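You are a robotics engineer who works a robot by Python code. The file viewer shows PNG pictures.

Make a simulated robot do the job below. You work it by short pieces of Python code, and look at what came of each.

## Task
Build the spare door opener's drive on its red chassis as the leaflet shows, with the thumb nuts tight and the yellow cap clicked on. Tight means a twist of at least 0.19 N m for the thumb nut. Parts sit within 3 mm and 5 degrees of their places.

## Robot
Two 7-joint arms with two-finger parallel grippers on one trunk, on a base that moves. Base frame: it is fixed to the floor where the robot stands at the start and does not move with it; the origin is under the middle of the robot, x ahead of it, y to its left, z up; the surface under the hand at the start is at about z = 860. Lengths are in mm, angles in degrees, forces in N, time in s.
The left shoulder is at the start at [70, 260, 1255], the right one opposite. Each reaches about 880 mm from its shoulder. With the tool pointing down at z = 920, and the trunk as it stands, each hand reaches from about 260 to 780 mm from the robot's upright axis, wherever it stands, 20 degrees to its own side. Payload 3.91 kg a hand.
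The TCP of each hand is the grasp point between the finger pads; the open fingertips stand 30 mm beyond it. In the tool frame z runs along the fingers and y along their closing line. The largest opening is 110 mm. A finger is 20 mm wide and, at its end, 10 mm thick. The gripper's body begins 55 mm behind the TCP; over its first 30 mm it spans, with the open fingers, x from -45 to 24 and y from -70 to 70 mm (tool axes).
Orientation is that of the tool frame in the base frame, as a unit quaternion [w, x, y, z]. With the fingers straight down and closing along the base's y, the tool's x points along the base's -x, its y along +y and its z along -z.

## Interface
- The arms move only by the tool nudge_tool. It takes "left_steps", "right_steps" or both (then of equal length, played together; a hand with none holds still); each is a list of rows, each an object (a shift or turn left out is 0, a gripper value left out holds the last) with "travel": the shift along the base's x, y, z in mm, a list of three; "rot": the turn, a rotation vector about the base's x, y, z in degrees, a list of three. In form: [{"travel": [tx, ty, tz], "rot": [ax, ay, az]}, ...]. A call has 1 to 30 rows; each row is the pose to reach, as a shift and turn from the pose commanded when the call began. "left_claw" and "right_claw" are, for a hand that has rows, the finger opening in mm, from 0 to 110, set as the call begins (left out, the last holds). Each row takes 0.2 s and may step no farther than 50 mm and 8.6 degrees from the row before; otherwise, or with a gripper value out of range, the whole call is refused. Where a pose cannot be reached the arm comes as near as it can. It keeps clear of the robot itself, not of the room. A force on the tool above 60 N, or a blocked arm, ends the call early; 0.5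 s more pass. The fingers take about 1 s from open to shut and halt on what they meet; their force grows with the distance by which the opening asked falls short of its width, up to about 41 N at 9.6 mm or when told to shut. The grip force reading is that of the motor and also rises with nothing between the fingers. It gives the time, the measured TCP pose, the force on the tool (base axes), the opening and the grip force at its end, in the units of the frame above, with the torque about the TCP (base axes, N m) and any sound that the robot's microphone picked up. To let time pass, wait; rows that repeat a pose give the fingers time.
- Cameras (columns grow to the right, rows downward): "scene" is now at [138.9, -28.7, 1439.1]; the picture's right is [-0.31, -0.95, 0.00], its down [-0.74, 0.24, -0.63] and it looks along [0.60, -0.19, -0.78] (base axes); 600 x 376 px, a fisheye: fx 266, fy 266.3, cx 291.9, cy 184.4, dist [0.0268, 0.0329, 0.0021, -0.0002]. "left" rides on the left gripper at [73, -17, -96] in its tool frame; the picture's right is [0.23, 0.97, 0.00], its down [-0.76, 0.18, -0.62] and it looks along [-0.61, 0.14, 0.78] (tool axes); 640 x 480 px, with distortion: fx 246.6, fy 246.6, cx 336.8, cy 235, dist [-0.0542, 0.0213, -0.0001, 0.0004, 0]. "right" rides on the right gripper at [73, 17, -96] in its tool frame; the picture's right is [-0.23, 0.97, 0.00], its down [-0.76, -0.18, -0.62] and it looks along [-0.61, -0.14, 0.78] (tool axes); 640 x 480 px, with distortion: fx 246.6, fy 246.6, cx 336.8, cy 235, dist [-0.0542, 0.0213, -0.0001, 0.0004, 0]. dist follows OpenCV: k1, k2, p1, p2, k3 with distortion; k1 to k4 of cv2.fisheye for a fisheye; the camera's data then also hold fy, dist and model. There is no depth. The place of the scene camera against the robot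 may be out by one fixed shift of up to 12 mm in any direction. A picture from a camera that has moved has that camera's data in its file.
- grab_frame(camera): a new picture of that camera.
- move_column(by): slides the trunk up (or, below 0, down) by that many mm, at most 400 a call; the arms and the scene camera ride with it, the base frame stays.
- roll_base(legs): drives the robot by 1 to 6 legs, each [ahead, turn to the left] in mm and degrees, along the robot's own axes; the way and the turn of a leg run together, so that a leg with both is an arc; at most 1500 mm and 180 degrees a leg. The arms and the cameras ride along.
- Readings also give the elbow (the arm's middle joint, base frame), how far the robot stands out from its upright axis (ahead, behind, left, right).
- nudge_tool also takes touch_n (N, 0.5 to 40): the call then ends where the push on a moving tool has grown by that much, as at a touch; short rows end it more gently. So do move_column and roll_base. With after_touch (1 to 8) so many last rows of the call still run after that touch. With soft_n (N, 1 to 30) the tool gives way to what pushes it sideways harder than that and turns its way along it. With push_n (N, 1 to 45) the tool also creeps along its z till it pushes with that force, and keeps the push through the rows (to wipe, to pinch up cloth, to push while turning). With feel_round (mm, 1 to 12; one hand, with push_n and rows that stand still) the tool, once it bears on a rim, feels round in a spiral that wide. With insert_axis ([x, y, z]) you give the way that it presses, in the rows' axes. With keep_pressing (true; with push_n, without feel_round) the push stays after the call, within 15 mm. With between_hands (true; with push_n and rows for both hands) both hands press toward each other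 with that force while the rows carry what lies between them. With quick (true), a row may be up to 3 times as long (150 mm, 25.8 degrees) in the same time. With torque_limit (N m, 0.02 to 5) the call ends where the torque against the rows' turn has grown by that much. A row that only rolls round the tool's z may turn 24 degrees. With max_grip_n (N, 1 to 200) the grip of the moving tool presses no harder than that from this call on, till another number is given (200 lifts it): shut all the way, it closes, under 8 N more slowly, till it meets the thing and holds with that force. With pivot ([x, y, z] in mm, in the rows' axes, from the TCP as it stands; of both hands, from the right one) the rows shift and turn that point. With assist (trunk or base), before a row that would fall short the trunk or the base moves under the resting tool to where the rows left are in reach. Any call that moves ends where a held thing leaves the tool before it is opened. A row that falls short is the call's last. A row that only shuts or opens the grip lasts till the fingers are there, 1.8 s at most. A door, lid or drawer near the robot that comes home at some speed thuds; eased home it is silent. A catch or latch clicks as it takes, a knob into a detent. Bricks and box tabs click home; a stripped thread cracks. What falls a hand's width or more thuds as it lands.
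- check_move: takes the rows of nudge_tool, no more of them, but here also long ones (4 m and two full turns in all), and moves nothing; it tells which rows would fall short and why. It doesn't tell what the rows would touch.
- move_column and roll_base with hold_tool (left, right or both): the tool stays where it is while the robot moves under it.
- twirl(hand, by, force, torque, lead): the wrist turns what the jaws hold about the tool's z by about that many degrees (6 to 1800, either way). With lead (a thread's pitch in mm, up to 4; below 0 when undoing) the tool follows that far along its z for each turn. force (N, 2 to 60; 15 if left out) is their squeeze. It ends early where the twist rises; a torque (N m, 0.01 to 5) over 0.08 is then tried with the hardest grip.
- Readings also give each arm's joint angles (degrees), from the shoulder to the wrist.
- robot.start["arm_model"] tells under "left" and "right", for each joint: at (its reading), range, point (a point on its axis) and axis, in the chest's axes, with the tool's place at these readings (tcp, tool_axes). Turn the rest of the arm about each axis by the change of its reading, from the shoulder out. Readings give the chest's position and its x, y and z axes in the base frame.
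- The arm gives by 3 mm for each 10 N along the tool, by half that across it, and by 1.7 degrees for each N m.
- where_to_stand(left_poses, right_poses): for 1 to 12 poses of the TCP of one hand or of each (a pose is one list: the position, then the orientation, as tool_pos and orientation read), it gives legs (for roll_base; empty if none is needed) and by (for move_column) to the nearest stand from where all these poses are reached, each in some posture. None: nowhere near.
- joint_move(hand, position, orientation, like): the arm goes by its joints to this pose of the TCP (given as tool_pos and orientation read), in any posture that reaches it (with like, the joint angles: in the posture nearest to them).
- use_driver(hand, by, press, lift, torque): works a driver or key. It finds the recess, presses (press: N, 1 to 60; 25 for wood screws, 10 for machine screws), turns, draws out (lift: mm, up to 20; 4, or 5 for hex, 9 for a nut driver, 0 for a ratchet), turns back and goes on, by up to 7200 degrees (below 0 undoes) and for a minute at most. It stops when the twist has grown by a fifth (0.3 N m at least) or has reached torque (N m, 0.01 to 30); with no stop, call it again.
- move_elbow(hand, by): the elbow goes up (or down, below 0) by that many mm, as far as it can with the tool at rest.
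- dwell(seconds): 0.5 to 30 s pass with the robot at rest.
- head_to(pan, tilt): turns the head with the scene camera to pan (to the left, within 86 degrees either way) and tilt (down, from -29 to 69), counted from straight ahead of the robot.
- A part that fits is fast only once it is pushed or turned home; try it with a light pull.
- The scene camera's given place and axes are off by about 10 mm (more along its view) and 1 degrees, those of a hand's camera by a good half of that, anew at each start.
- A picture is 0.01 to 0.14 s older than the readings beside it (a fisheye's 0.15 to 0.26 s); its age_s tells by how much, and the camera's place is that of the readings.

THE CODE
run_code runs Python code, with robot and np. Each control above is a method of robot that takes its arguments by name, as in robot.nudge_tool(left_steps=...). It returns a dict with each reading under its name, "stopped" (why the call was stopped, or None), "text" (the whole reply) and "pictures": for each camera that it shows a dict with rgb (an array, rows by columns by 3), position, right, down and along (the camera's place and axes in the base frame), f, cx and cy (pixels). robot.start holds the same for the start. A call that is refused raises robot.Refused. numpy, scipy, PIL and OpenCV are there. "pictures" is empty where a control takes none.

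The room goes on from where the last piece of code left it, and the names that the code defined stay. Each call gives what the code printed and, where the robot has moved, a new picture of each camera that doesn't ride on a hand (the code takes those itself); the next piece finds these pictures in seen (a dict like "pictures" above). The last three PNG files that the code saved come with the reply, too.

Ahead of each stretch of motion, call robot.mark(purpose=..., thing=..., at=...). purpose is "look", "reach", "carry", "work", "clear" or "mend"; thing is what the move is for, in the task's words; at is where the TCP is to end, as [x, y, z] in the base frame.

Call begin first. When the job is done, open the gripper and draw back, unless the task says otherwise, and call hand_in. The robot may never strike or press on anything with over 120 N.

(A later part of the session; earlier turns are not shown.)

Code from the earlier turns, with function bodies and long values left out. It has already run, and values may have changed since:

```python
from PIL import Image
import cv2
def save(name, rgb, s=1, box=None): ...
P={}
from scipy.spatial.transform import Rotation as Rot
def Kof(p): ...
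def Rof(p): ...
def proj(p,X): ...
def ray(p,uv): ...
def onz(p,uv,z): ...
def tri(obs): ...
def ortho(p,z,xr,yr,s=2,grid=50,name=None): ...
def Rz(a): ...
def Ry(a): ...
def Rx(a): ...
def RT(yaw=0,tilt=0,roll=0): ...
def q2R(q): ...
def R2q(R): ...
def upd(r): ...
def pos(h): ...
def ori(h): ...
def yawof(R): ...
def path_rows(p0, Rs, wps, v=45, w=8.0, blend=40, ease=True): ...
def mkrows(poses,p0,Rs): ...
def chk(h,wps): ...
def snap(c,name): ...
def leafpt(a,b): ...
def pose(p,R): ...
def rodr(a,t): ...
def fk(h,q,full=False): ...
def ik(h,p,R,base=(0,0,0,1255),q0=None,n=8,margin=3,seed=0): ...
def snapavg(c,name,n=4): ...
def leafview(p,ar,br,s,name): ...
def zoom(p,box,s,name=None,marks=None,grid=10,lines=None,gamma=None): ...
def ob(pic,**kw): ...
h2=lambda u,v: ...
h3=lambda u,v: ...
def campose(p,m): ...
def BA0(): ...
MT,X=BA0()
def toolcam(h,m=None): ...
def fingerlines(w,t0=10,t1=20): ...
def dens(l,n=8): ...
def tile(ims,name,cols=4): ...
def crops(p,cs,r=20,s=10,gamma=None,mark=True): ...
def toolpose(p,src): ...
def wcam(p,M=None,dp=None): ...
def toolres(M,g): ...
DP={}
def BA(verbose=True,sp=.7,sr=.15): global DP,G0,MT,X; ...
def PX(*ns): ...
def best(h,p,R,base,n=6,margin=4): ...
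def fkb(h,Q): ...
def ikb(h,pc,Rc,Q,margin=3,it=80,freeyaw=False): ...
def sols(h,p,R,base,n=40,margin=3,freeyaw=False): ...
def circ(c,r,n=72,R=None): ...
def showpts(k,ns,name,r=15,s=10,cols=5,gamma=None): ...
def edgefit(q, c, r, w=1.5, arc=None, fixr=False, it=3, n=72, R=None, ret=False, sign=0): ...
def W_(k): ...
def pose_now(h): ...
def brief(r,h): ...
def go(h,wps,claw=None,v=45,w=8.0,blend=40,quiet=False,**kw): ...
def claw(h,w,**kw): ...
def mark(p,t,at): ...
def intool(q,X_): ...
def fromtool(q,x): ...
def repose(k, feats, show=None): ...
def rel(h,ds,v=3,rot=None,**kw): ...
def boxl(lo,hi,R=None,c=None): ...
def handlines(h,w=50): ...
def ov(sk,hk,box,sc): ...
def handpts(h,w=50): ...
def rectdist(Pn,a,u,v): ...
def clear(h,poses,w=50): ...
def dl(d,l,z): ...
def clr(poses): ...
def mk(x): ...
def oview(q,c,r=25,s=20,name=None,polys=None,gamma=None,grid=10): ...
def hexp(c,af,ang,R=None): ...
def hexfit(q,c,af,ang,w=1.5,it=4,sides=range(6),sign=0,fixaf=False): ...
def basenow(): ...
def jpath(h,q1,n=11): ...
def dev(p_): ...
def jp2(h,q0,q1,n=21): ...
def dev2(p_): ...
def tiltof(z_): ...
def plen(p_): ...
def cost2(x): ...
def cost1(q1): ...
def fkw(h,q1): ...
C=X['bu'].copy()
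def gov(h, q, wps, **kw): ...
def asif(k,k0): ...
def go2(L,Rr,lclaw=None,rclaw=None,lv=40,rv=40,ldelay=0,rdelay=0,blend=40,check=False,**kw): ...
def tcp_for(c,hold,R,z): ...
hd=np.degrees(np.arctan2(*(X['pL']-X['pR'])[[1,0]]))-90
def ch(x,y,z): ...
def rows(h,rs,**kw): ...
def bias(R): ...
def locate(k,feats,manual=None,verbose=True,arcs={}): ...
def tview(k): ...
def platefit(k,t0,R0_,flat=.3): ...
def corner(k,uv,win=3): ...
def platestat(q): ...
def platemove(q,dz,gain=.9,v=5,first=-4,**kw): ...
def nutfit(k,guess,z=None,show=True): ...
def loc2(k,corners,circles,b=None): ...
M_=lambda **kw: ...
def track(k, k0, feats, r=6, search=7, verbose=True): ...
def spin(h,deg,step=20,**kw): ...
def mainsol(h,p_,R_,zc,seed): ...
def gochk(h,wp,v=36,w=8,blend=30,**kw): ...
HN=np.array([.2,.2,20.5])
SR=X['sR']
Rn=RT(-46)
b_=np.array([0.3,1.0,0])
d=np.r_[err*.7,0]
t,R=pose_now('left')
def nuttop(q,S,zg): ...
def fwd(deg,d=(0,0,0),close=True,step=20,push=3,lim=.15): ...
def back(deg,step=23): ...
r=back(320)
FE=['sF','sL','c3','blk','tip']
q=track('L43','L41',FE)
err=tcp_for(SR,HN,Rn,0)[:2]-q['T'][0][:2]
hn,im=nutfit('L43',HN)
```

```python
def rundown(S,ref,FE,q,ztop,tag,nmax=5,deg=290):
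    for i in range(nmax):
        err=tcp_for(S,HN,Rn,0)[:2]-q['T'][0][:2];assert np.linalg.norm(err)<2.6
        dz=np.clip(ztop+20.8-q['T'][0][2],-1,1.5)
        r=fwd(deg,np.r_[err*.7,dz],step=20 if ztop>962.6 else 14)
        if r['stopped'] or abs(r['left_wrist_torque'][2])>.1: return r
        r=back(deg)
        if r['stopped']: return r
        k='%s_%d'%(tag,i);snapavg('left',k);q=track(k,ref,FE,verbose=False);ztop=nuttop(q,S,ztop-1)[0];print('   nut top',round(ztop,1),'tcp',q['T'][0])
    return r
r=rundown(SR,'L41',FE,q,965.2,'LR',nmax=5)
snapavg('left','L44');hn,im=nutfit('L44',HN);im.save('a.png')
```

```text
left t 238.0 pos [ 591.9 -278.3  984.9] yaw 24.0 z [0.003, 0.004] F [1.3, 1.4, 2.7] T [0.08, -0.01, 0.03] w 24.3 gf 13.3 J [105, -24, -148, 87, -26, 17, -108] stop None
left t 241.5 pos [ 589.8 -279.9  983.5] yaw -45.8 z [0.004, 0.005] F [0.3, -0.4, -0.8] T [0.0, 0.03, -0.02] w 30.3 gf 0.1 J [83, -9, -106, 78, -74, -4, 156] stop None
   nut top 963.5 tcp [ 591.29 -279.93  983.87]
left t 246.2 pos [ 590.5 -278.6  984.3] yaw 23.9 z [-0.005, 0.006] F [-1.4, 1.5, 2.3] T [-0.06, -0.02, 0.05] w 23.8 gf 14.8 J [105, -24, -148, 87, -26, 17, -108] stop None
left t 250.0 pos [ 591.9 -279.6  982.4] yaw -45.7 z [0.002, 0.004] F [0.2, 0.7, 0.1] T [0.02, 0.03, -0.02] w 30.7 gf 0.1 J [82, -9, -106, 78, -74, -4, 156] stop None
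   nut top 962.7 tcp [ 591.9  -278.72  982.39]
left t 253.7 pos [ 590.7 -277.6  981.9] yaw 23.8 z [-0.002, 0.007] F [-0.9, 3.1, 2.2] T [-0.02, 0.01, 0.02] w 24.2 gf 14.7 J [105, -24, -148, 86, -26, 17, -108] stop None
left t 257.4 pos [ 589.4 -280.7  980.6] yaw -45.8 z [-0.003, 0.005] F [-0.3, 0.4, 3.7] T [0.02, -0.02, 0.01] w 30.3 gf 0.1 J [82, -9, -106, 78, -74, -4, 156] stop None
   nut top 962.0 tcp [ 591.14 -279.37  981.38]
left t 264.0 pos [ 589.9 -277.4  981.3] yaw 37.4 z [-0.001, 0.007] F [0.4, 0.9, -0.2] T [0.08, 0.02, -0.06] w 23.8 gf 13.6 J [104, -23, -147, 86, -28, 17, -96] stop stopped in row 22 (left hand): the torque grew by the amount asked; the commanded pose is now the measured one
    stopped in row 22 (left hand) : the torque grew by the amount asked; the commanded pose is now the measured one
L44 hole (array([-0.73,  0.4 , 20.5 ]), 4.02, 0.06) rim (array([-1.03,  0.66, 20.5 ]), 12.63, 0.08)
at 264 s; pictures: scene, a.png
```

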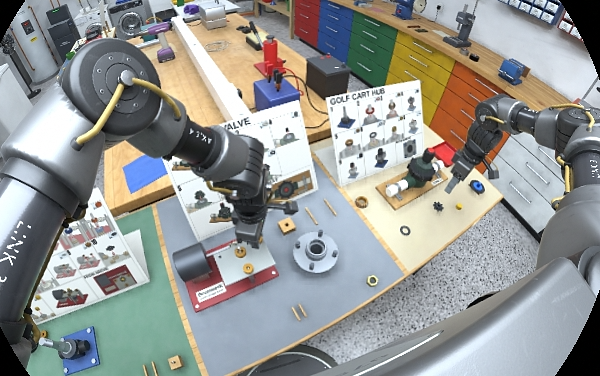

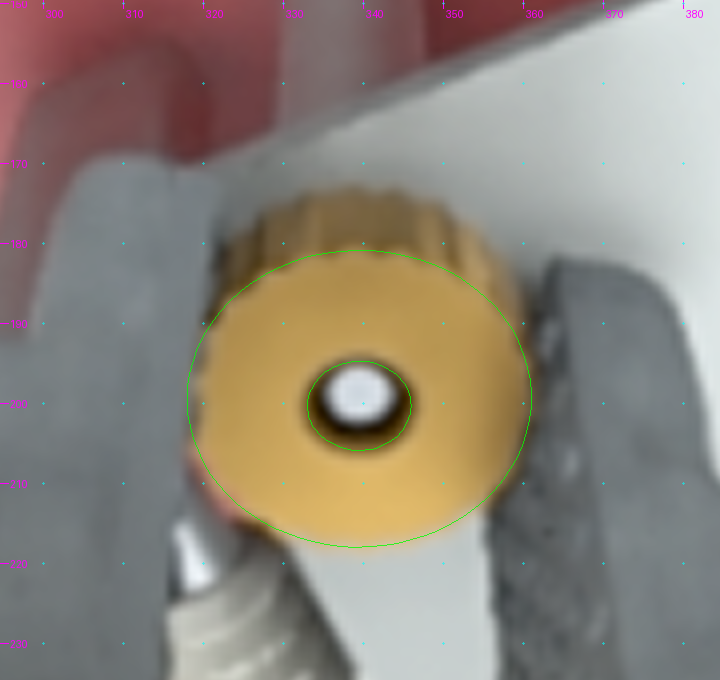

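```python
def tighten(deg=45,step=2.5,lim=.3,dz=.3):
    n=int(np.ceil(deg/step));an=np.linspace(0,-deg,n+1)
    return rows('left',[{'travel':[0,0,dz],'rot':[0,0,float(a)]} for a in an],left_claw=0,max_grip_n=200,torque_limit=lim)
r=tighten();print(r['text'])
snapavg('left','L45');hn,im=nutfit('L45',HN);hn,im0=nutfit('L44',HN,show=False);hn,im2=nutfit('L37',HN-[2.6,0,0],show=False);tile([im0,im,im2],'a.png',2)
```

```text
left t 266.5 pos [ 591.3 -278.1  981.4] yaw 26.5 z [0.003, 0.006] F [1.3, 1.1, -0.4] T [-0.07, -0.1, -0.11] w 23.0 gf 39.6 J [102, -21, -143, 86, -34, 15, -109] stop stopped in row 7 (left hand): the torque grew by the amount asked; the commanded pose is now the measured one
    stopped in row 7 (left hand) : the torque grew by the amount asked; the commanded pose is now the measured one
time_s: 266.5
left_tool_pos: [588.8, -278.3, 982.6]
left_orientation: [0.002, -0.229, 0.973, 0.004]
left_contact_force: [1.3, 1.1, -0.4]
left_wrist_torque: [-0.07, -0.1, -0.11]
left_grip_width: 23.0
left_grip_force: 39.6
left_joint angles: [102.5, -21.3, -142.8, 85.9, -33.5, 15.3, -109.4]
left_elbow: [603.4, -118.5, 1425.4]
right_tool_pos: [305.0, -826.6, 1004.3]
right_orientation: [-0.001, 0.041, 0.999, 0.0]
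right_contact_force: [0.0, -0.5, 0.5]
right_wrist_torque: [0.0, -0.01, -0.01]
right_grip_width: 56.4
right_grip_force: 0.0
right_joint angles: [95.9, 68.8, -127.0, 69.4, -61.0, 12.6, 73.3]
right_elbow: [144.3, -684.7, 1372.7]
left joints allow a turn about the tool's z of: [60.0, -300.0]
trunk travel left (down, up): [-886.0, 54.0]
robot x, y, heading: [188.4, -40.7, -25.0]
stands out: [524.0, 284.0, 333.0, 726.0]
chest position: [186.9, -40.3, 1375.8]
chest axes: [[0.9081, -0.4188, 0.0], [0.4188, 0.9081, 0.0005], [-0.0002, -0.0004, 1.0]]
head pan, tilt: [-17.9, 51.0]
stopped in row 7 (left hand): the torque grew by the amount asked; the commanded pose is now the measured one
L45 hole (array([-0.8 ,  0.41, 20.5 ]), 4.04, 0.06) rim (array([-0.87,  0.56, 20.5 ]), 12.46, 0.09)
at 266 s; pictures: scene, a.png
```

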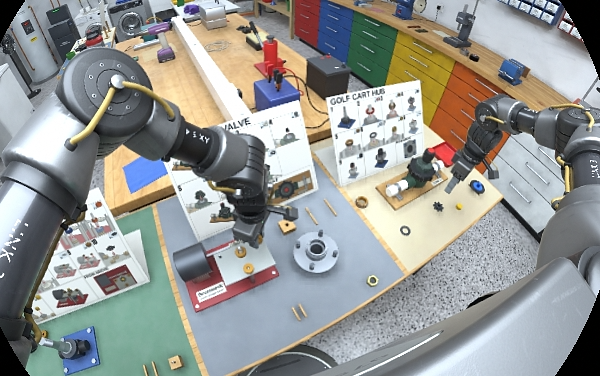

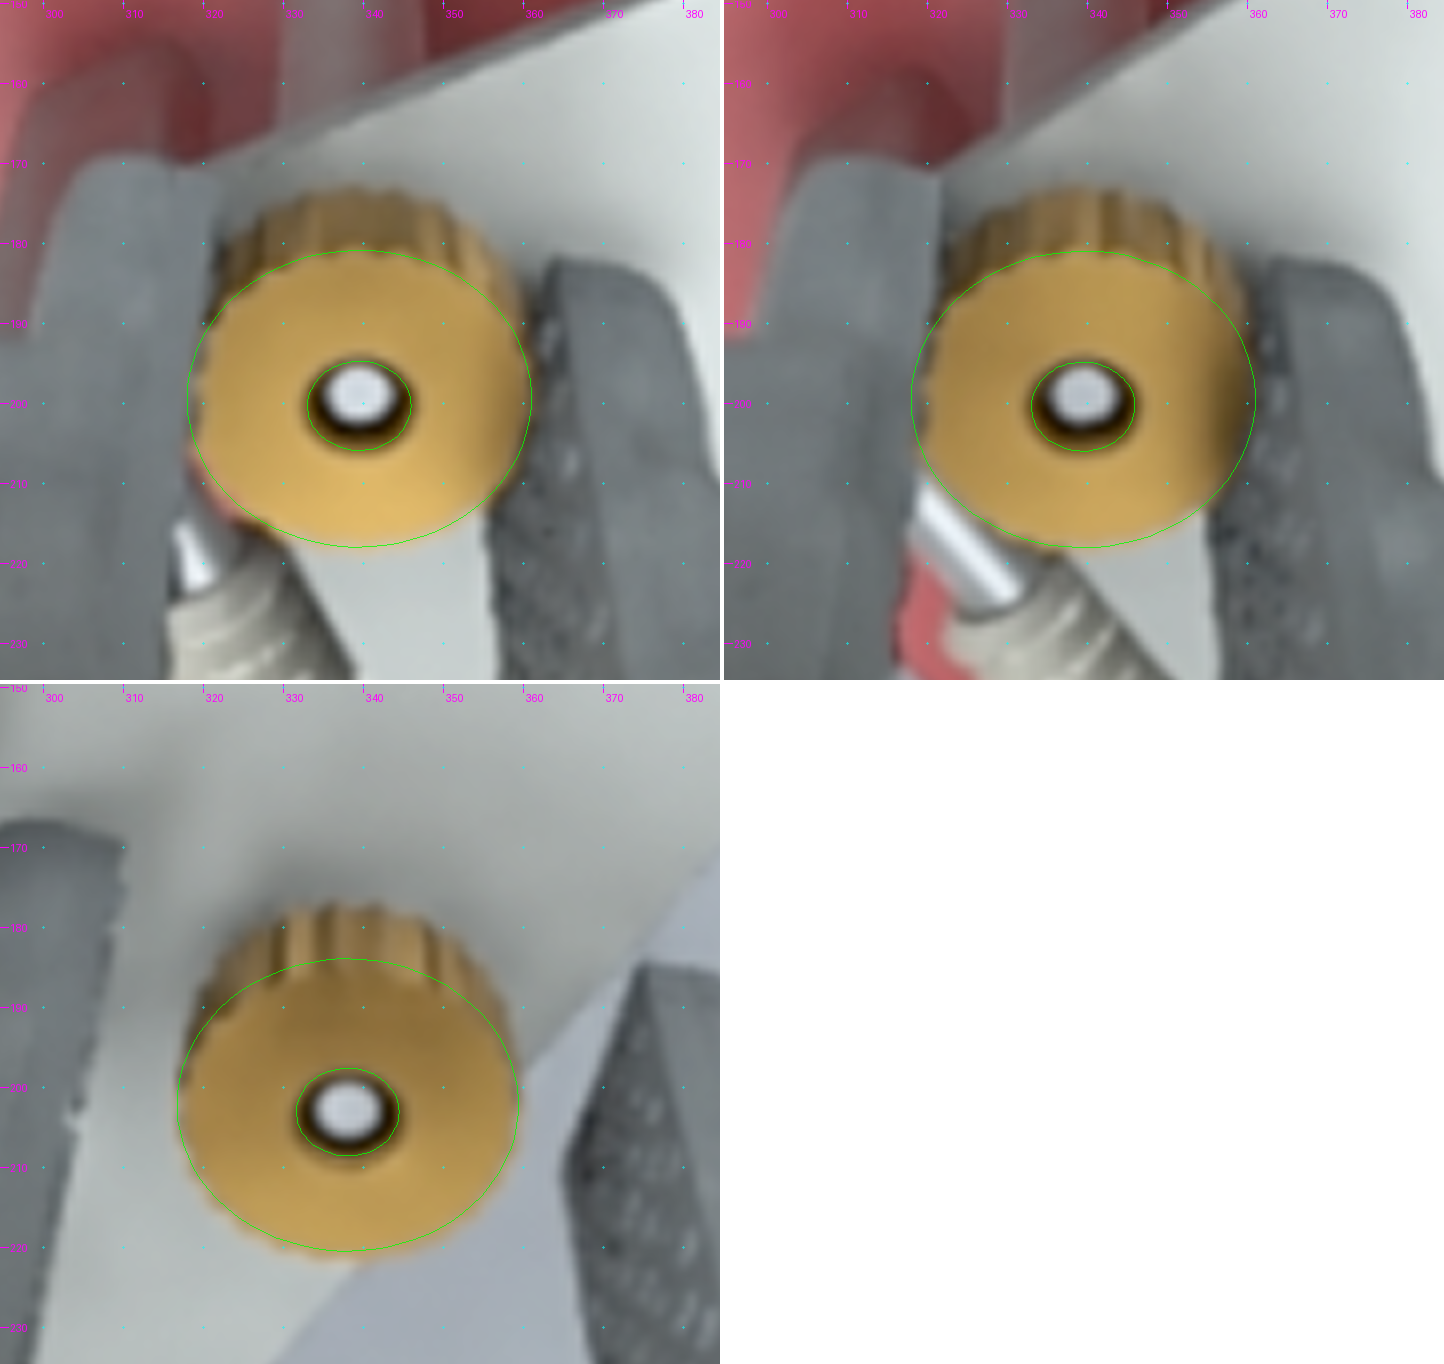

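```python
r=rows('left',[{'rot':[0,0,a]} for a in (-1.5,-3,-4.5,-6,-6)],torque_limit=.6)
snapavg('left','L46');hn,im=nutfit('L46',HN,show=False);hn,im0=nutfit('L45',HN,show=False);tile([im0,im],'a.png',2)
```

```text
left t 267.9 pos [ 591.  -278.9  981.6] yaw 21.4 z [0.006, 0.007] F [0.1, 1.8, 0.1] T [0.05, 0.06, 0.22] w 23.3 gf 39.1 J [100, -19, -138, 85, -40, 13, -118] stop None
at 268 s; pictures: scene, a.png
```

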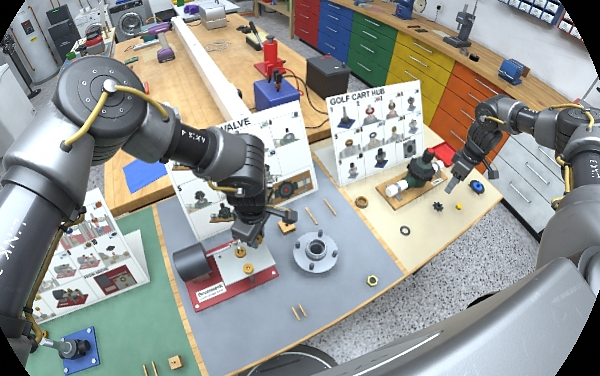

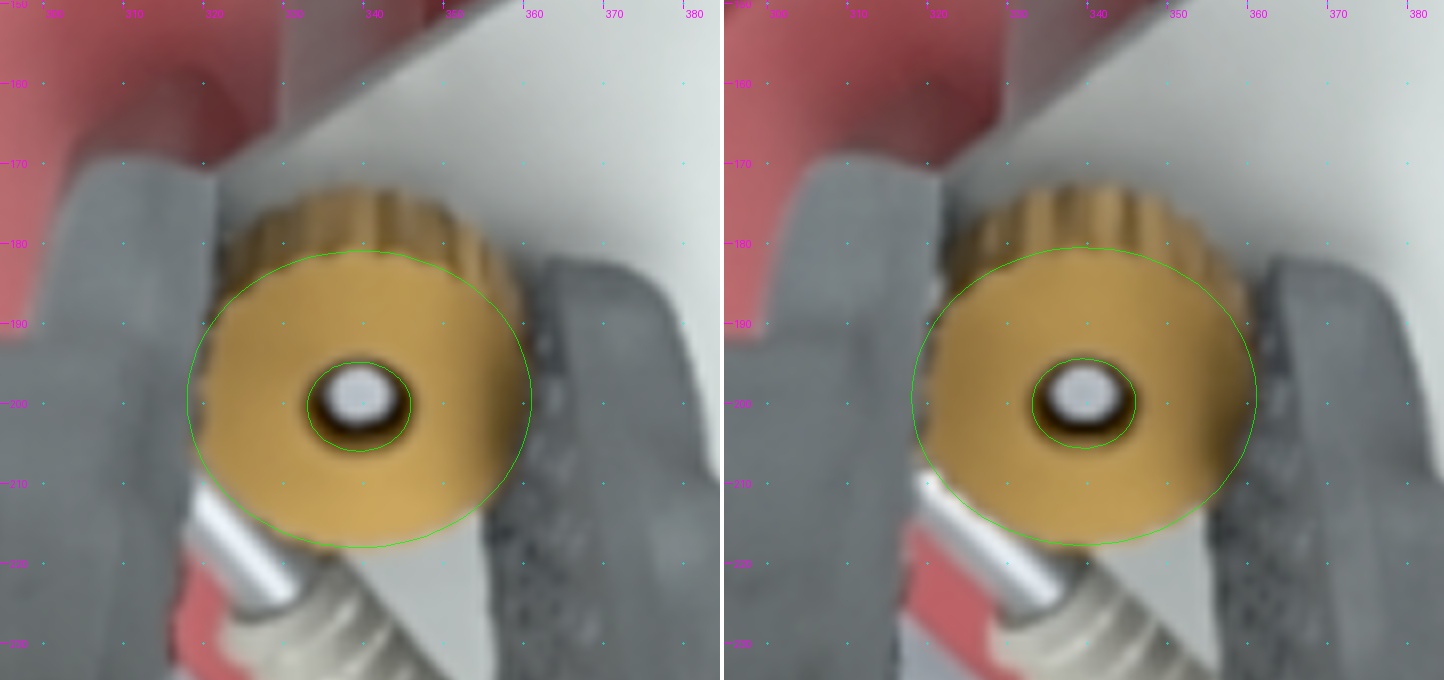

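```python
import inspect
mark('work','thumb nut',[591,-279,981.6])
r=rows('left',[{'rot':[0,0,a]} for a in (-1.5,-3,-4.5,-6,-6)],torque_limit=.6)
print(r['text'])
```

```text
left t 269.4 pos [ 590.8 -278.7  980.3] yaw 15.1 z [0.007, 0.004] F [-0.5, 2.5, 2.0] T [-0.09, -0.08, 0.07] w 23.3 gf 39.5 J [97, -16, -133, 84, -46, 11, -128] stop None
time_s: 269.4
left_tool_pos: [588.9, -278.4, 982.5]
left_orientation: [0.004, -0.132, 0.991, 0.001]
left_contact_force: [-0.5, 2.5, 2.0]
left_wrist_torque: [-0.09, -0.08, 0.07]
left_grip_width: 23.3
left_grip_force: 39.5
left_joint angles: [96.7, -16.5, -132.9, 83.8, -46.2, 10.7, -128.0]
left_elbow: [627.0, -100.4, 1402.3]
right_tool_pos: [305.2, -826.7, 1004.2]
right_orientation: [-0.001, 0.041, 0.999, 0.0]
right_contact_force: [-0.4, -1.0, -0.3]
right_wrist_torque: [-0.01, 0.03, -0.01]
right_grip_width: 56.4
right_grip_force: 0.0
right_joint angles: [95.0, 68.5, -127.0, 69.1, -60.1, 12.8, 73.4]
right_elbow: [143.4, -686.3, 1378.3]
left joints allow a turn about the tool's z of: [50.0, -320.0]
trunk travel left (down, up): [-886.0, 54.0]
robot x, y, heading: [188.4, -40.7, -25.0]
stands out: [520.0, 284.0, 330.0, 726.0]
chest position: [186.7, -41.2, 1381.4]
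chest axes: [[0.9081, -0.4188, -0.0001], [0.4188, 0.9081, 0.0004], [0.0, -0.0004, 1.0]]
head pan, tilt: [-17.9, 51.0]
at 269 s; pictures: scene
```

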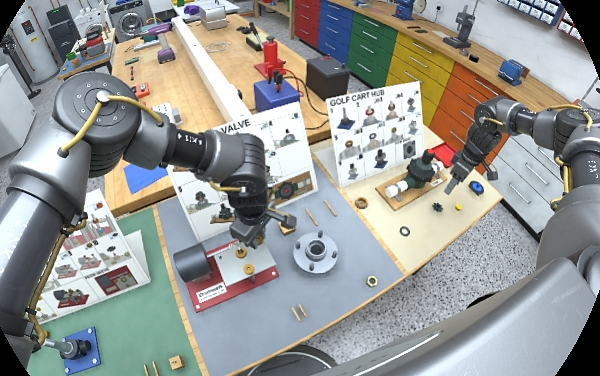

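```python
T=[]
for i in range(6):
    r=robot.grab_frame(camera='left');T.append(r.get('left_wrist_torque'))
print(T, list(r.keys()))
snapavg('left','L47')
for k in ('L44','L45','L46','L47'): print(k,P[k]['gw'],toolpose(P[k],'pic')[0],yawof(Rot.from_matrix(toolpose(P[k],'pic')[1])))
tile([zoom(tview(k),(280,130,400,250),5) for k in ('L44','L45','L46','L47')],'a.png') if True else None
```

```text
[None, None, None, None, None, None] ['stopped', 'text', 'taken', 'pictures']
L44 23.8 [ 589.9  -277.44  981.25] 37.42806038918243
L45 23.0 [ 591.34 -278.15  981.36] 26.46123013201346
L46 23.3 [ 591.04 -278.86  981.58] 21.447525924012684
L47 23.3 [ 590.8  -278.73  980.31] 15.110040313886394
at 269 s; pictures: none, as the robot has not moved
```

View /tmp/a.png

```text
The path /tmp/a.png does not exist. Please provide a valid path.
```

```python
import os;print(os.getcwd(),os.listdir('.')[:50])
tile([oview(W_(k),[591.7,-278.9,961],r=25,s=12,gamma=.7) for k in ('L44','L45','L46','L47')],'b.png',2)
print(robot.grab_frame(camera='left')['text'])
```

```text
/workdir/runs/start0 ['o3.png', 'now.json', '.link', '.new', 'a.png', '.mark', 'c.png', 'scene.png', '.shown', 'o1.png', 'printed.txt', 'left.png', 'o2.png', 'pics', 'b.png', 'right.png']
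taken
at 269 s; pictures: b.png
```

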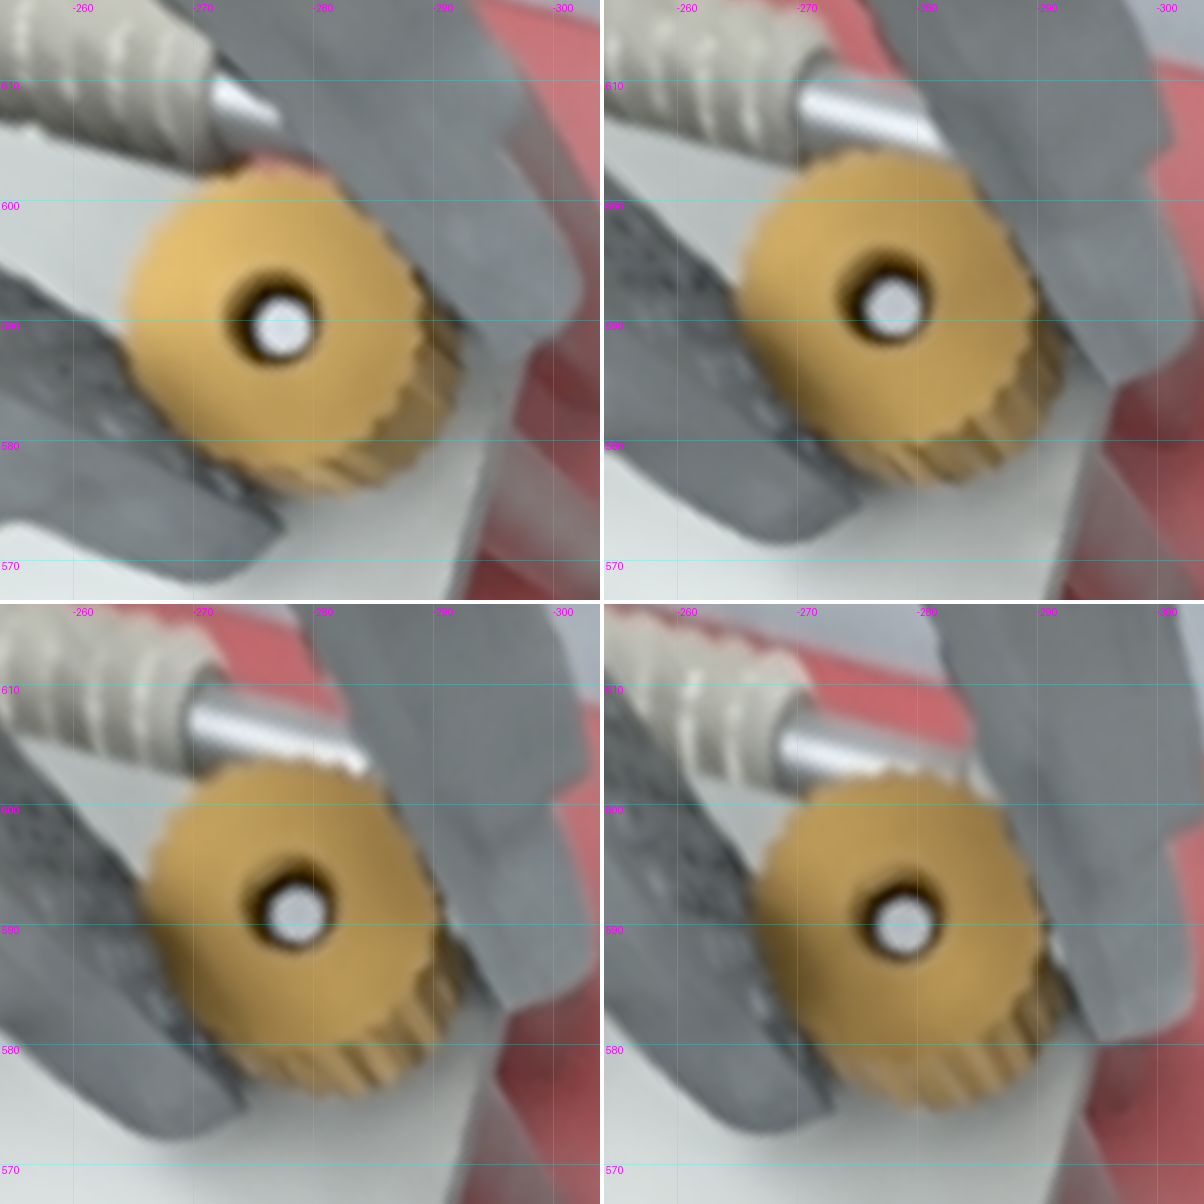

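```python
ims=[zoom(tview(k),(295,150,385,235),7,gamma=.7) for k in ('L44','L45','L46','L47')]
tile(ims,'c.png',2)
tile([Image.fromarray(P[k]['rgb']) for k in ('L44','L45','L46','L47')],'b.png',2)
r=upd(robot.dwell(seconds=0.5));brief(r,'left')
```

```text
left t 269.9 pos [ 590.8 -278.7  980.3] yaw 15.1 z [0.007, 0.005] F [-1.1, 2.3, 5.1] T [-0.12, 0.1, 0.16] w 23.3 gf 39.5 J [97, -17, -133, 84, -46, 11, -128] stop None
    left_mean force : [-0.62, 1.25, 2.14]
    right_mean force : [0.09, 0.08, 0.06]
at 270 s; pictures: scene, c.png, b.png
```

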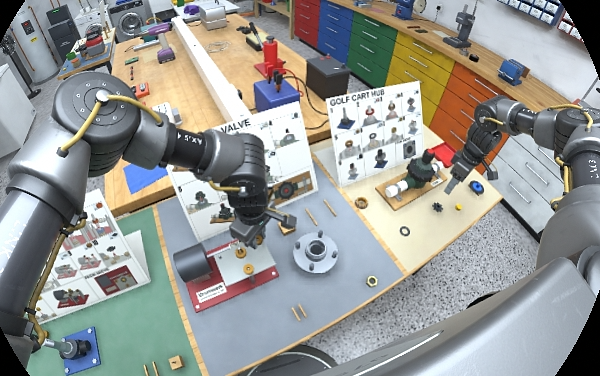

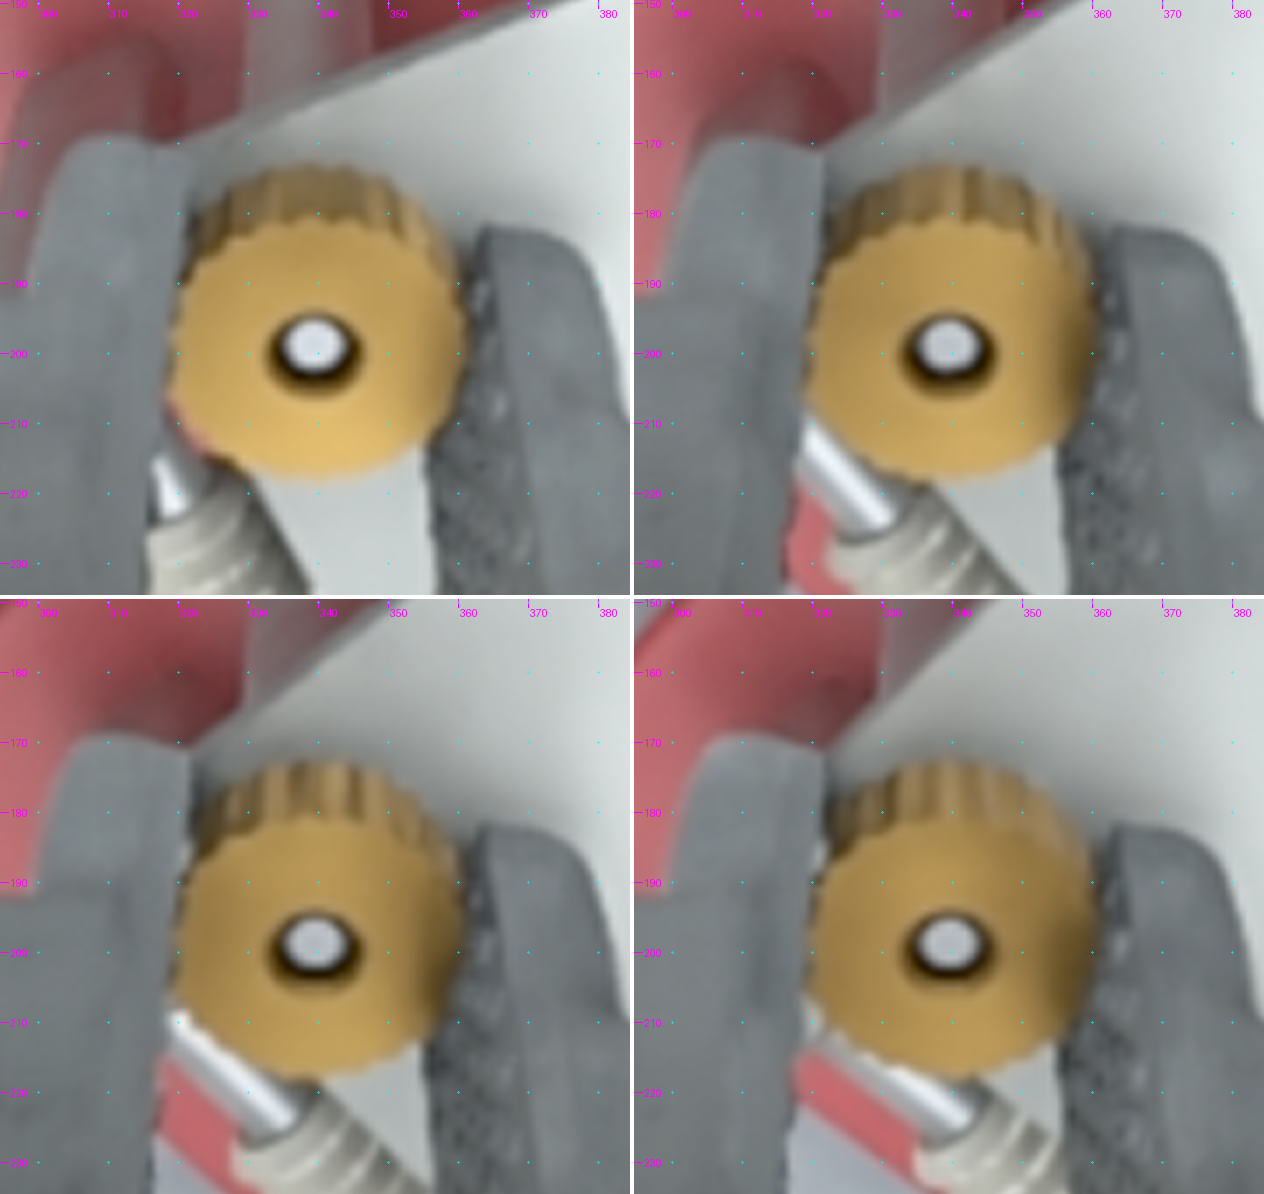

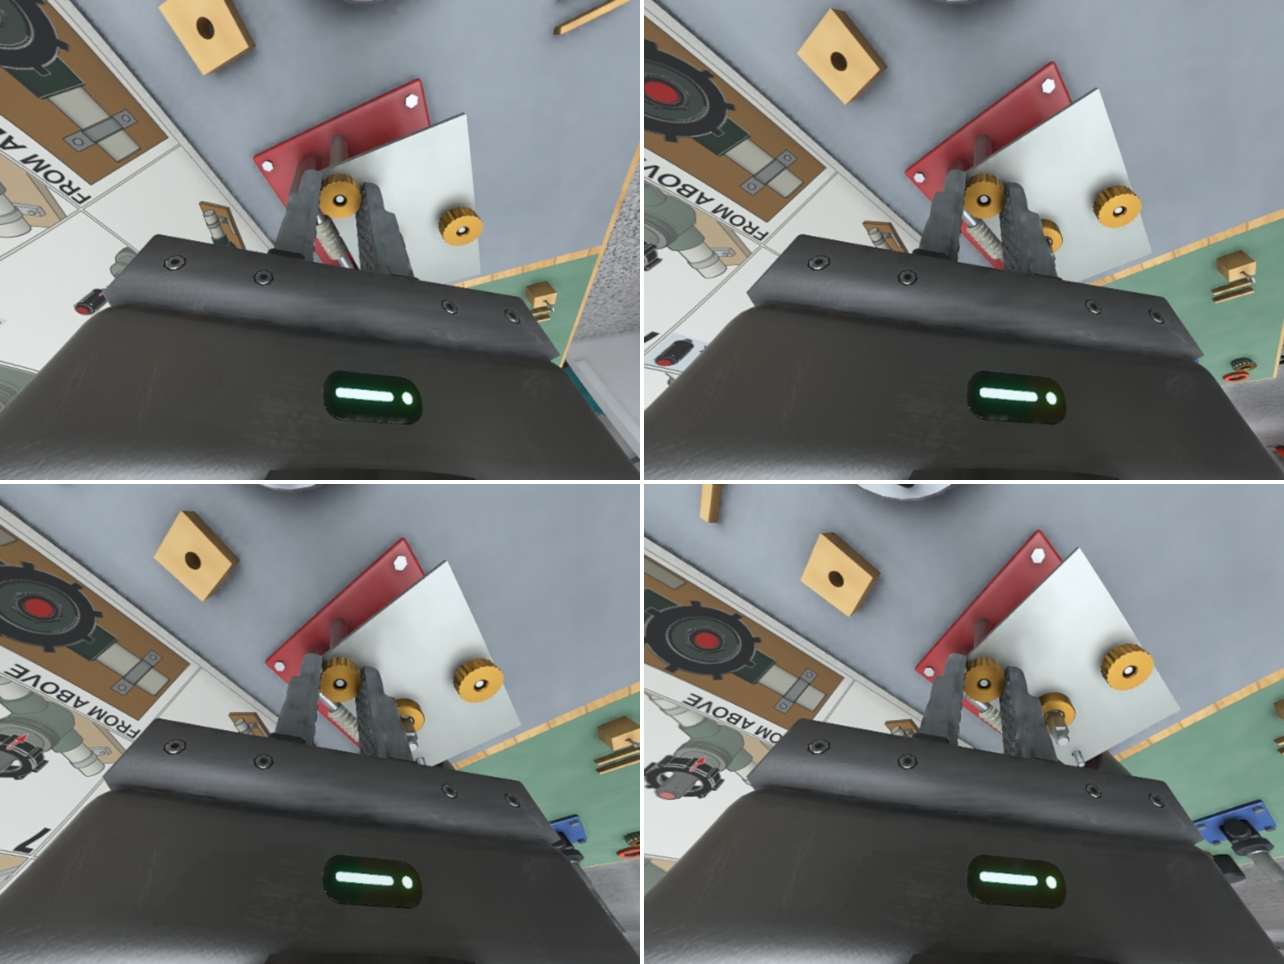

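```python
out=[]
for k in ('L44','L45','L46','L47'):
    q=tview(k);c=edgefit(q,HN,3.9,w=1.3,sign=1)[0];print(k,c)
    a=np.radians(np.arange(-80,80,.2));dv=np.c_[np.cos(a),np.sin(a),0*a]
    rr=np.arange(10,12.2,.05);zz=np.arange(0,11,.1)
    pts=np.concatenate([c+dv[None]*rr[:,None,None],c+dv[None]*12.2+np.array([0,0,1])*zz[:,None,None]])
    a2=a+np.pi;dv2=np.c_[np.cos(a2),np.sin(a2),0*a];rr2=np.arange(10.5,14,.05)
    pts=np.concatenate([pts,c+dv2[None]*rr2[:,None,None]])
    uv=proj(q,pts).astype(np.float32);out.append(cv2.remap(q['rgb'],uv[...,0],uv[...,1],cv2.INTER_CUBIC))
im=np.concatenate(out).copy();im[:,::50]=(im[:,::50]*.6+np.array([0,100,100])).astype(np.uint8)
Image.fromarray(im).save('c.png')
```

```text
L44 [-0.73  0.4  20.5 ]
L45 [-0.8   0.41 20.5 ]
L46 [-0.54  0.39 20.5 ]
L47 [ 0.06  0.3  20.5 ]
at 270 s; pictures: c.png
```

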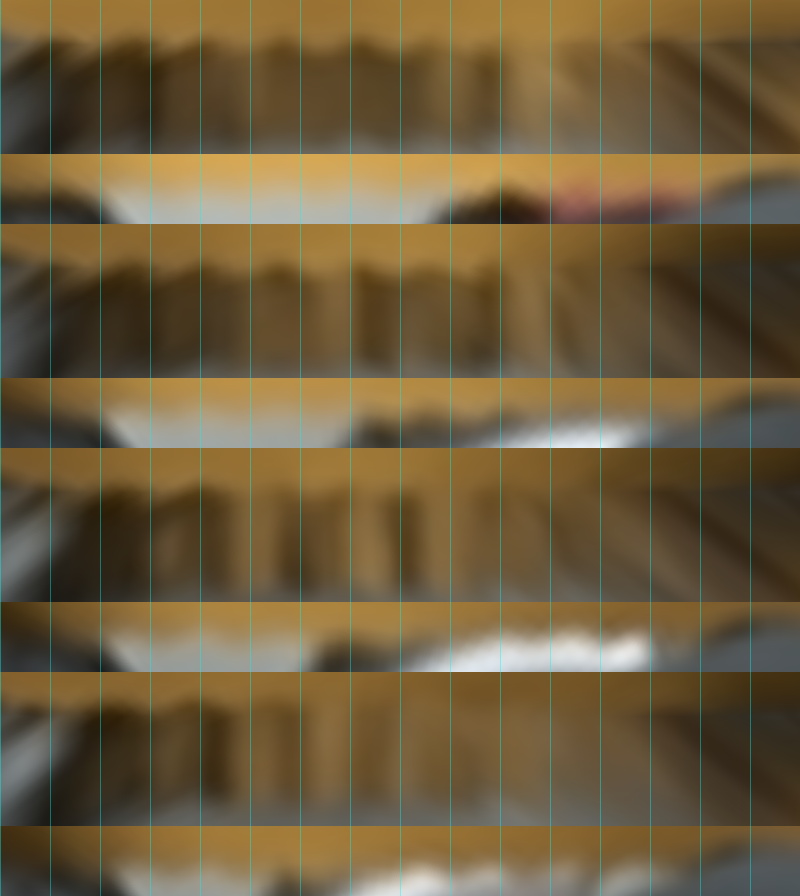

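```python
mark('work','thumb nut',[591,-279,981.6])
r=upd(robot.twirl(hand='left',by=40,force=40,torque=0.3,lead=1));brief(r,'left')
snapavg('left','L48');Image.fromarray(P['L48']['rgb']).save('a.png')
```

```text
left t 275.6 pos [ 590.2 -279.2  980.6] yaw 10.9 z [0.001, 0.005] F [0.2, -0.2, -0.6] T [-0.01, 0.0, 0.05] w 37.2 gf 0.2 J [97, -17, -134, 84, -45, 11, -132] stop the twist at the wrist rose to the torque asked for
    left_mean force : [-0.3, 0.34, 0.14]
    right_mean force : [-0.05, 0.08, -0.27]
    fingers rolled : 1.0
    strokes : 2
at 276 s; pictures: scene, a.png
```

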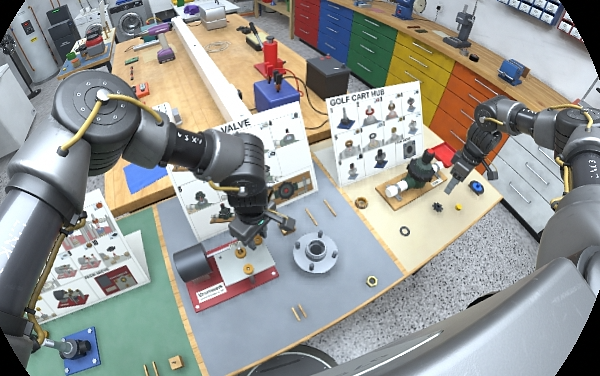

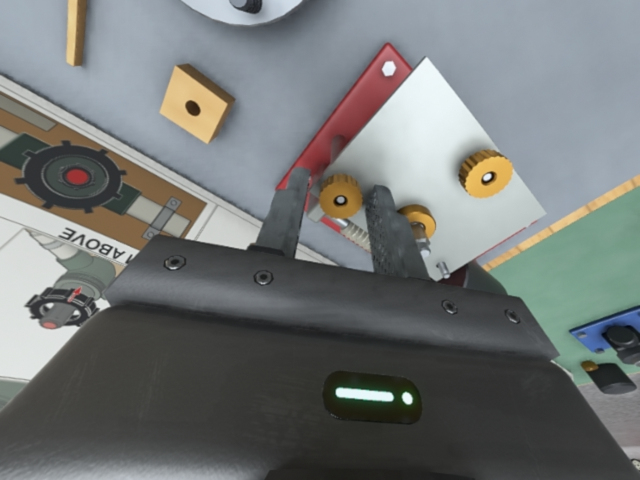

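```python
print(list(P))
c=[]
for k in P:
    try:
        q=W_(k);d=X['n3']-q['position'];uv=proj(q,X['n3']);h,w=q['rgb'].shape[:2]
        if d@q['along']>0 and 10<uv[0]<w-10 and 10<uv[1]<h-10 and (P[k]['cam']=='scene' or uv[1]<240): c.append((round(np.linalg.norm(d)),k,uv.round().tolist()))
    except Exception as e: pass
c.sort();print(c[:12])
```

```text
['scene0', 'left0', 'right0', 'leaf1', 'leaf2', 'rightA', 'L1', 'L2', 'L2b', 'now_left', 'L3', 'S1', 'L4', 'L5', 'L6', 'L7', 'R1', 'S2', 'L8', 'L9', 'L10', 'S3', 'L11', 'L12', 'L13', 'L14', 'now_right', 'R2', 'R2b', 'R3', 'R4', 'R5', 'R6', 'R7', 'R8', 'R9', 'L15', 'L16', 'R10', 'L17', 'L18', 'L19', 'R11', 'R12', 'R13', 'L20', 'R14', 'R15', 'R16', 'R17', 'R18', 'R19', 'R20', 'R21', 'R22', 'R23', 'L21', 'R24', 'S4', 'R25', 'R26', 'R27', 'R28', 'R29', 'R30', 'R31', 'R32', 'L22', 'L23', 'R33', 'L24', 'L25', 'L26', 'L27', 'L28', 'L29', 'L30', 'L31', 'L32', 'L33', 'L34', 'L35', 'L36', 'L37', 'L38', 'L39', 'L40', 'L41', 'L42', 'L43', 'LR_0', 'LR_1', 'LR_2', 'L44', 'L45', 'L46', 'L47', 'L48']
[(560, 'left0', [407.0, 233.0]), (945, 'S2', [27.0, 330.0]), (946, 'S3', [27.0, 330.0]), (946, 'S4', [27.0, 330.0]), (953, 'S1', [101.0, 179.0]), (953, 'scene0', [101.0, 179.0])]
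at 276 s; pictures: none, as the robot has not moved
```

```python
a=zoom(W_('scene0'),(40,60,300,260),4,marks=[proj(W_('scene0'),X['n3'])]) if False else zoom(W_('scene0'),(40,60,300,260),4)
a.save('o1.png')
zoom(W_('left0'),(200,100,520,300),4).save('o2.png')
zoom(W_('S4'),(0,170,260,376),4).save('o3.png')
```

```text
at 276 s; pictures: o1.png, o2.png, o3.png
```

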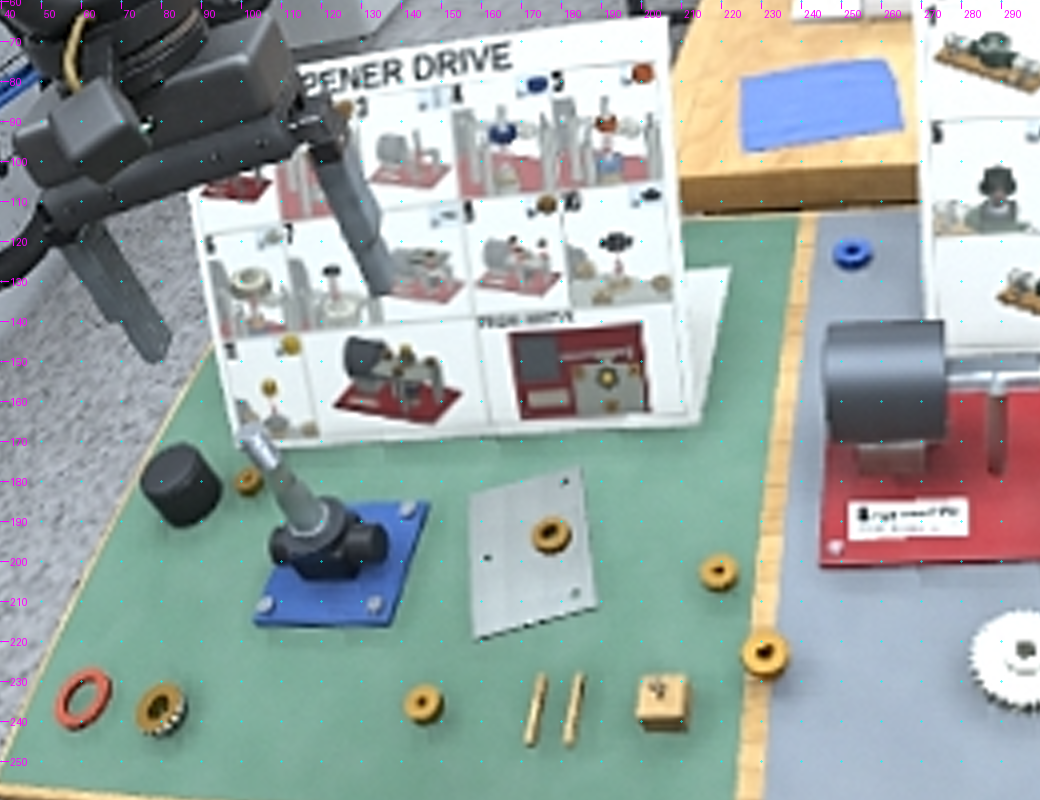

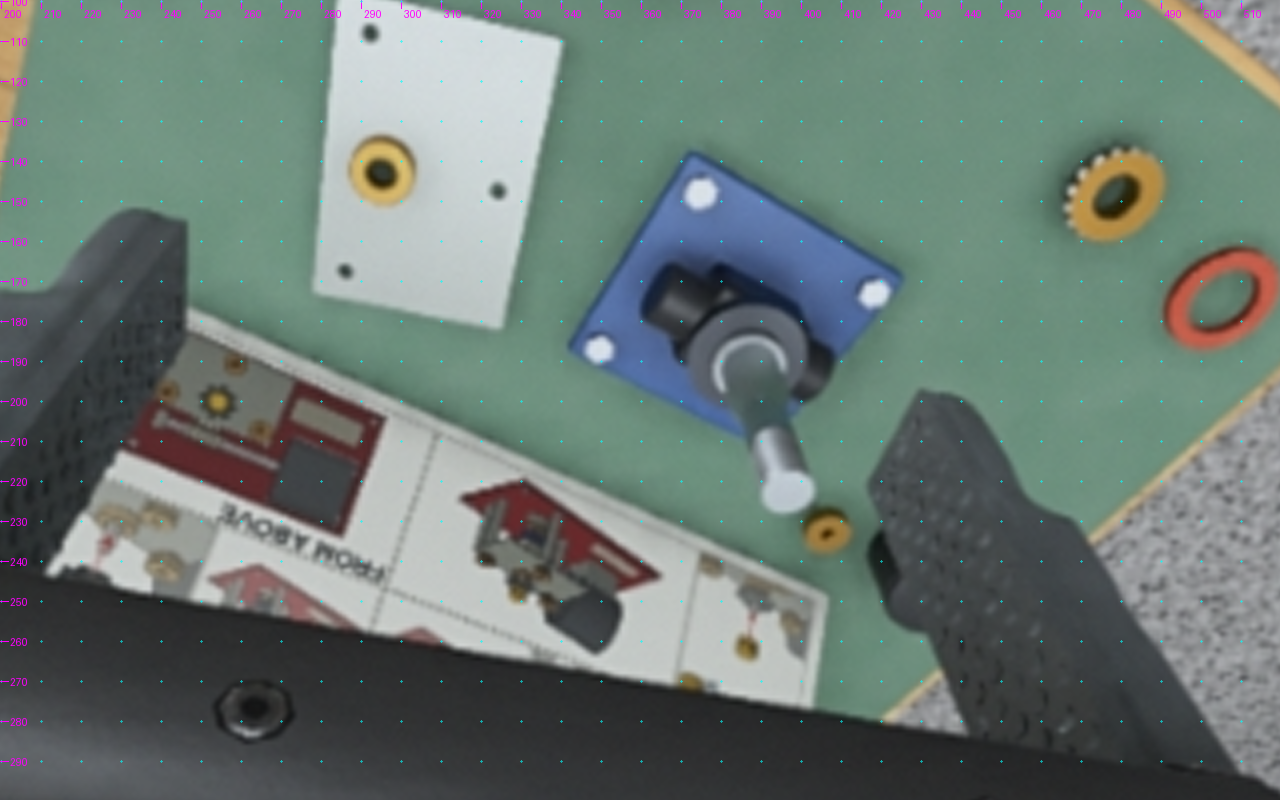

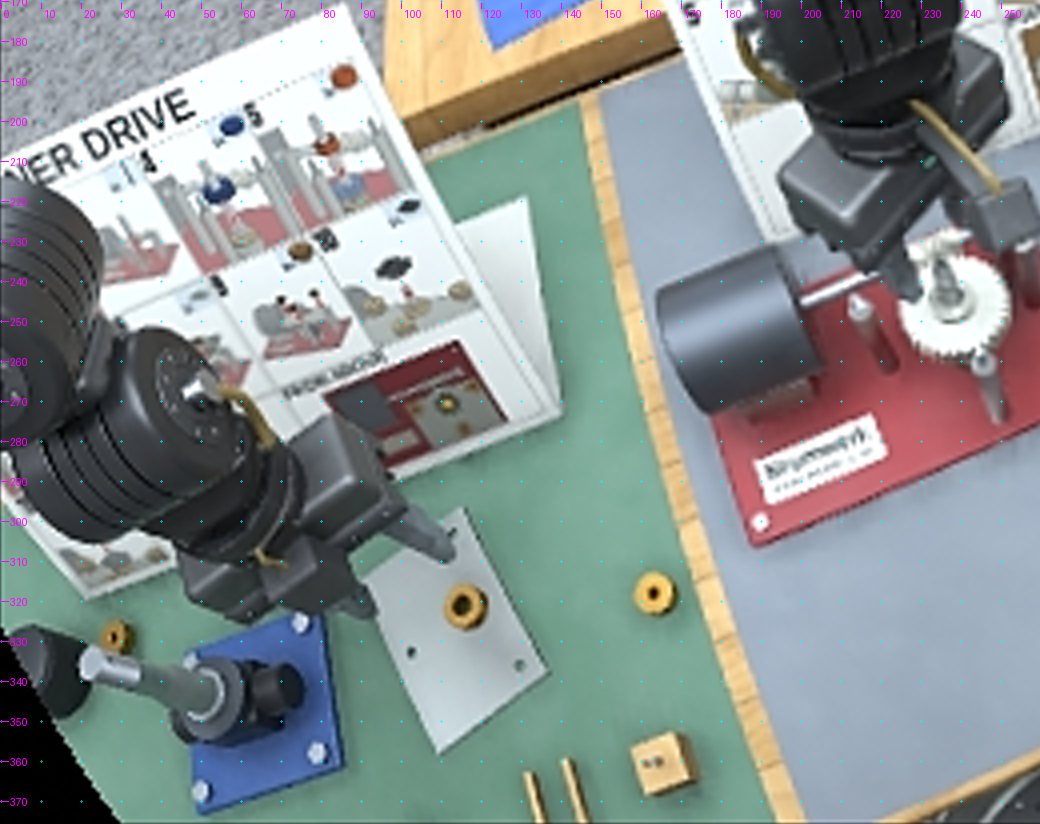

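```python
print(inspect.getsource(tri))
print('BL',onz(W_('left0'),(406.5,249.5),858),onz(W_('scene0'),(100,172.5),858),onz(W_('S4'),(21,320),858))
print('BR',onz(W_('scene0'),(213,165.5),858),onz(W_('S4'),(138,273),858))
try: print('TR',tri([W_('scene0'),W_('S4')],[(206.5,63),(85,170.5)]))
except Exception as e: print(e)
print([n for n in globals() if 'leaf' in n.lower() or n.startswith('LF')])
```

```text
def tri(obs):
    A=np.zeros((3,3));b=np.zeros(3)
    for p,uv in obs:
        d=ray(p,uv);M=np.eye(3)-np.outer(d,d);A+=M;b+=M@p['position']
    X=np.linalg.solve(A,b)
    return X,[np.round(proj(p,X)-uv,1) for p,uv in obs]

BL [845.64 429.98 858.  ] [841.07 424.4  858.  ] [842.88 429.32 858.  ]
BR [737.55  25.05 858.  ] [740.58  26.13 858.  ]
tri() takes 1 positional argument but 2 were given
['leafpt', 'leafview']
at 276 s; pictures: none, as the robot has not moved
```

```python
TRc=tri([(W_('scene0'),(206.5,62)),(W_('S4'),(85,170.5))]);print(TRc)
BLc=np.array([843,428,858.]);BRc=np.array([739,25.5,858.])
nn=np.cross(BLc-BRc,TRc[0]-BRc);nn/=np.linalg.norm(nn);nn*=-np.sign(nn[0]);print('normal',nn,'lean',np.degrees(np.arcsin(nn[2])))
def handpts(t,R,w=40):
    pts=[(x,y,z) for x in (-45,24) for y in (-70,70) for z in (-55,-85)]+[(x,y,32) for x in (-10,10) for y in (-w/2-10,w/2+10)]+[(x,y,-10) for x in (-10,10) for y in (-w/2-20,w/2+20)]+[(95,y,z) for y in (-40,5) for z in (-85,-130)]
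    return t+R.apply(np.array(pts,float))
for yaw in (-100,-104,-90,-120):
    hp=handpts(np.array([791,403,891.]),RT(yaw));print(yaw,((hp-BRc)@nn).round(0))
```

```text
(array([ 865.74,  -19.48, 1130.05]), [array([0.2, 0.1]), array([-0.3, -0. ])])
normal [-0.87  0.22  0.44] lean 26.216460078480125
-100 [138. 151.  13.  26. 143. 156.  18.  31.  66.  12.  68.  14.  94.  22.
  95.  23. 134. 154.  94. 114.]
-104 [141. 154.  15.  29. 141. 155.  16.  29.  67.  13.  67.  13.  94.  23.
  95.  23. 128. 148.  88. 108.]
-90 [129. 142.   8.  21. 145. 158.  23.  36.  64.  12.  68.  16.  91.  22.
  96.  26. 148. 168. 109. 129.]
-120 [150. 163.  29.  42. 133. 146.  12.  25.  68.  16.  64.  12.  96.  26.
  91.  22. 103. 123.  65.  84.]
at 276 s; pictures: none, as the robot has not moved
```

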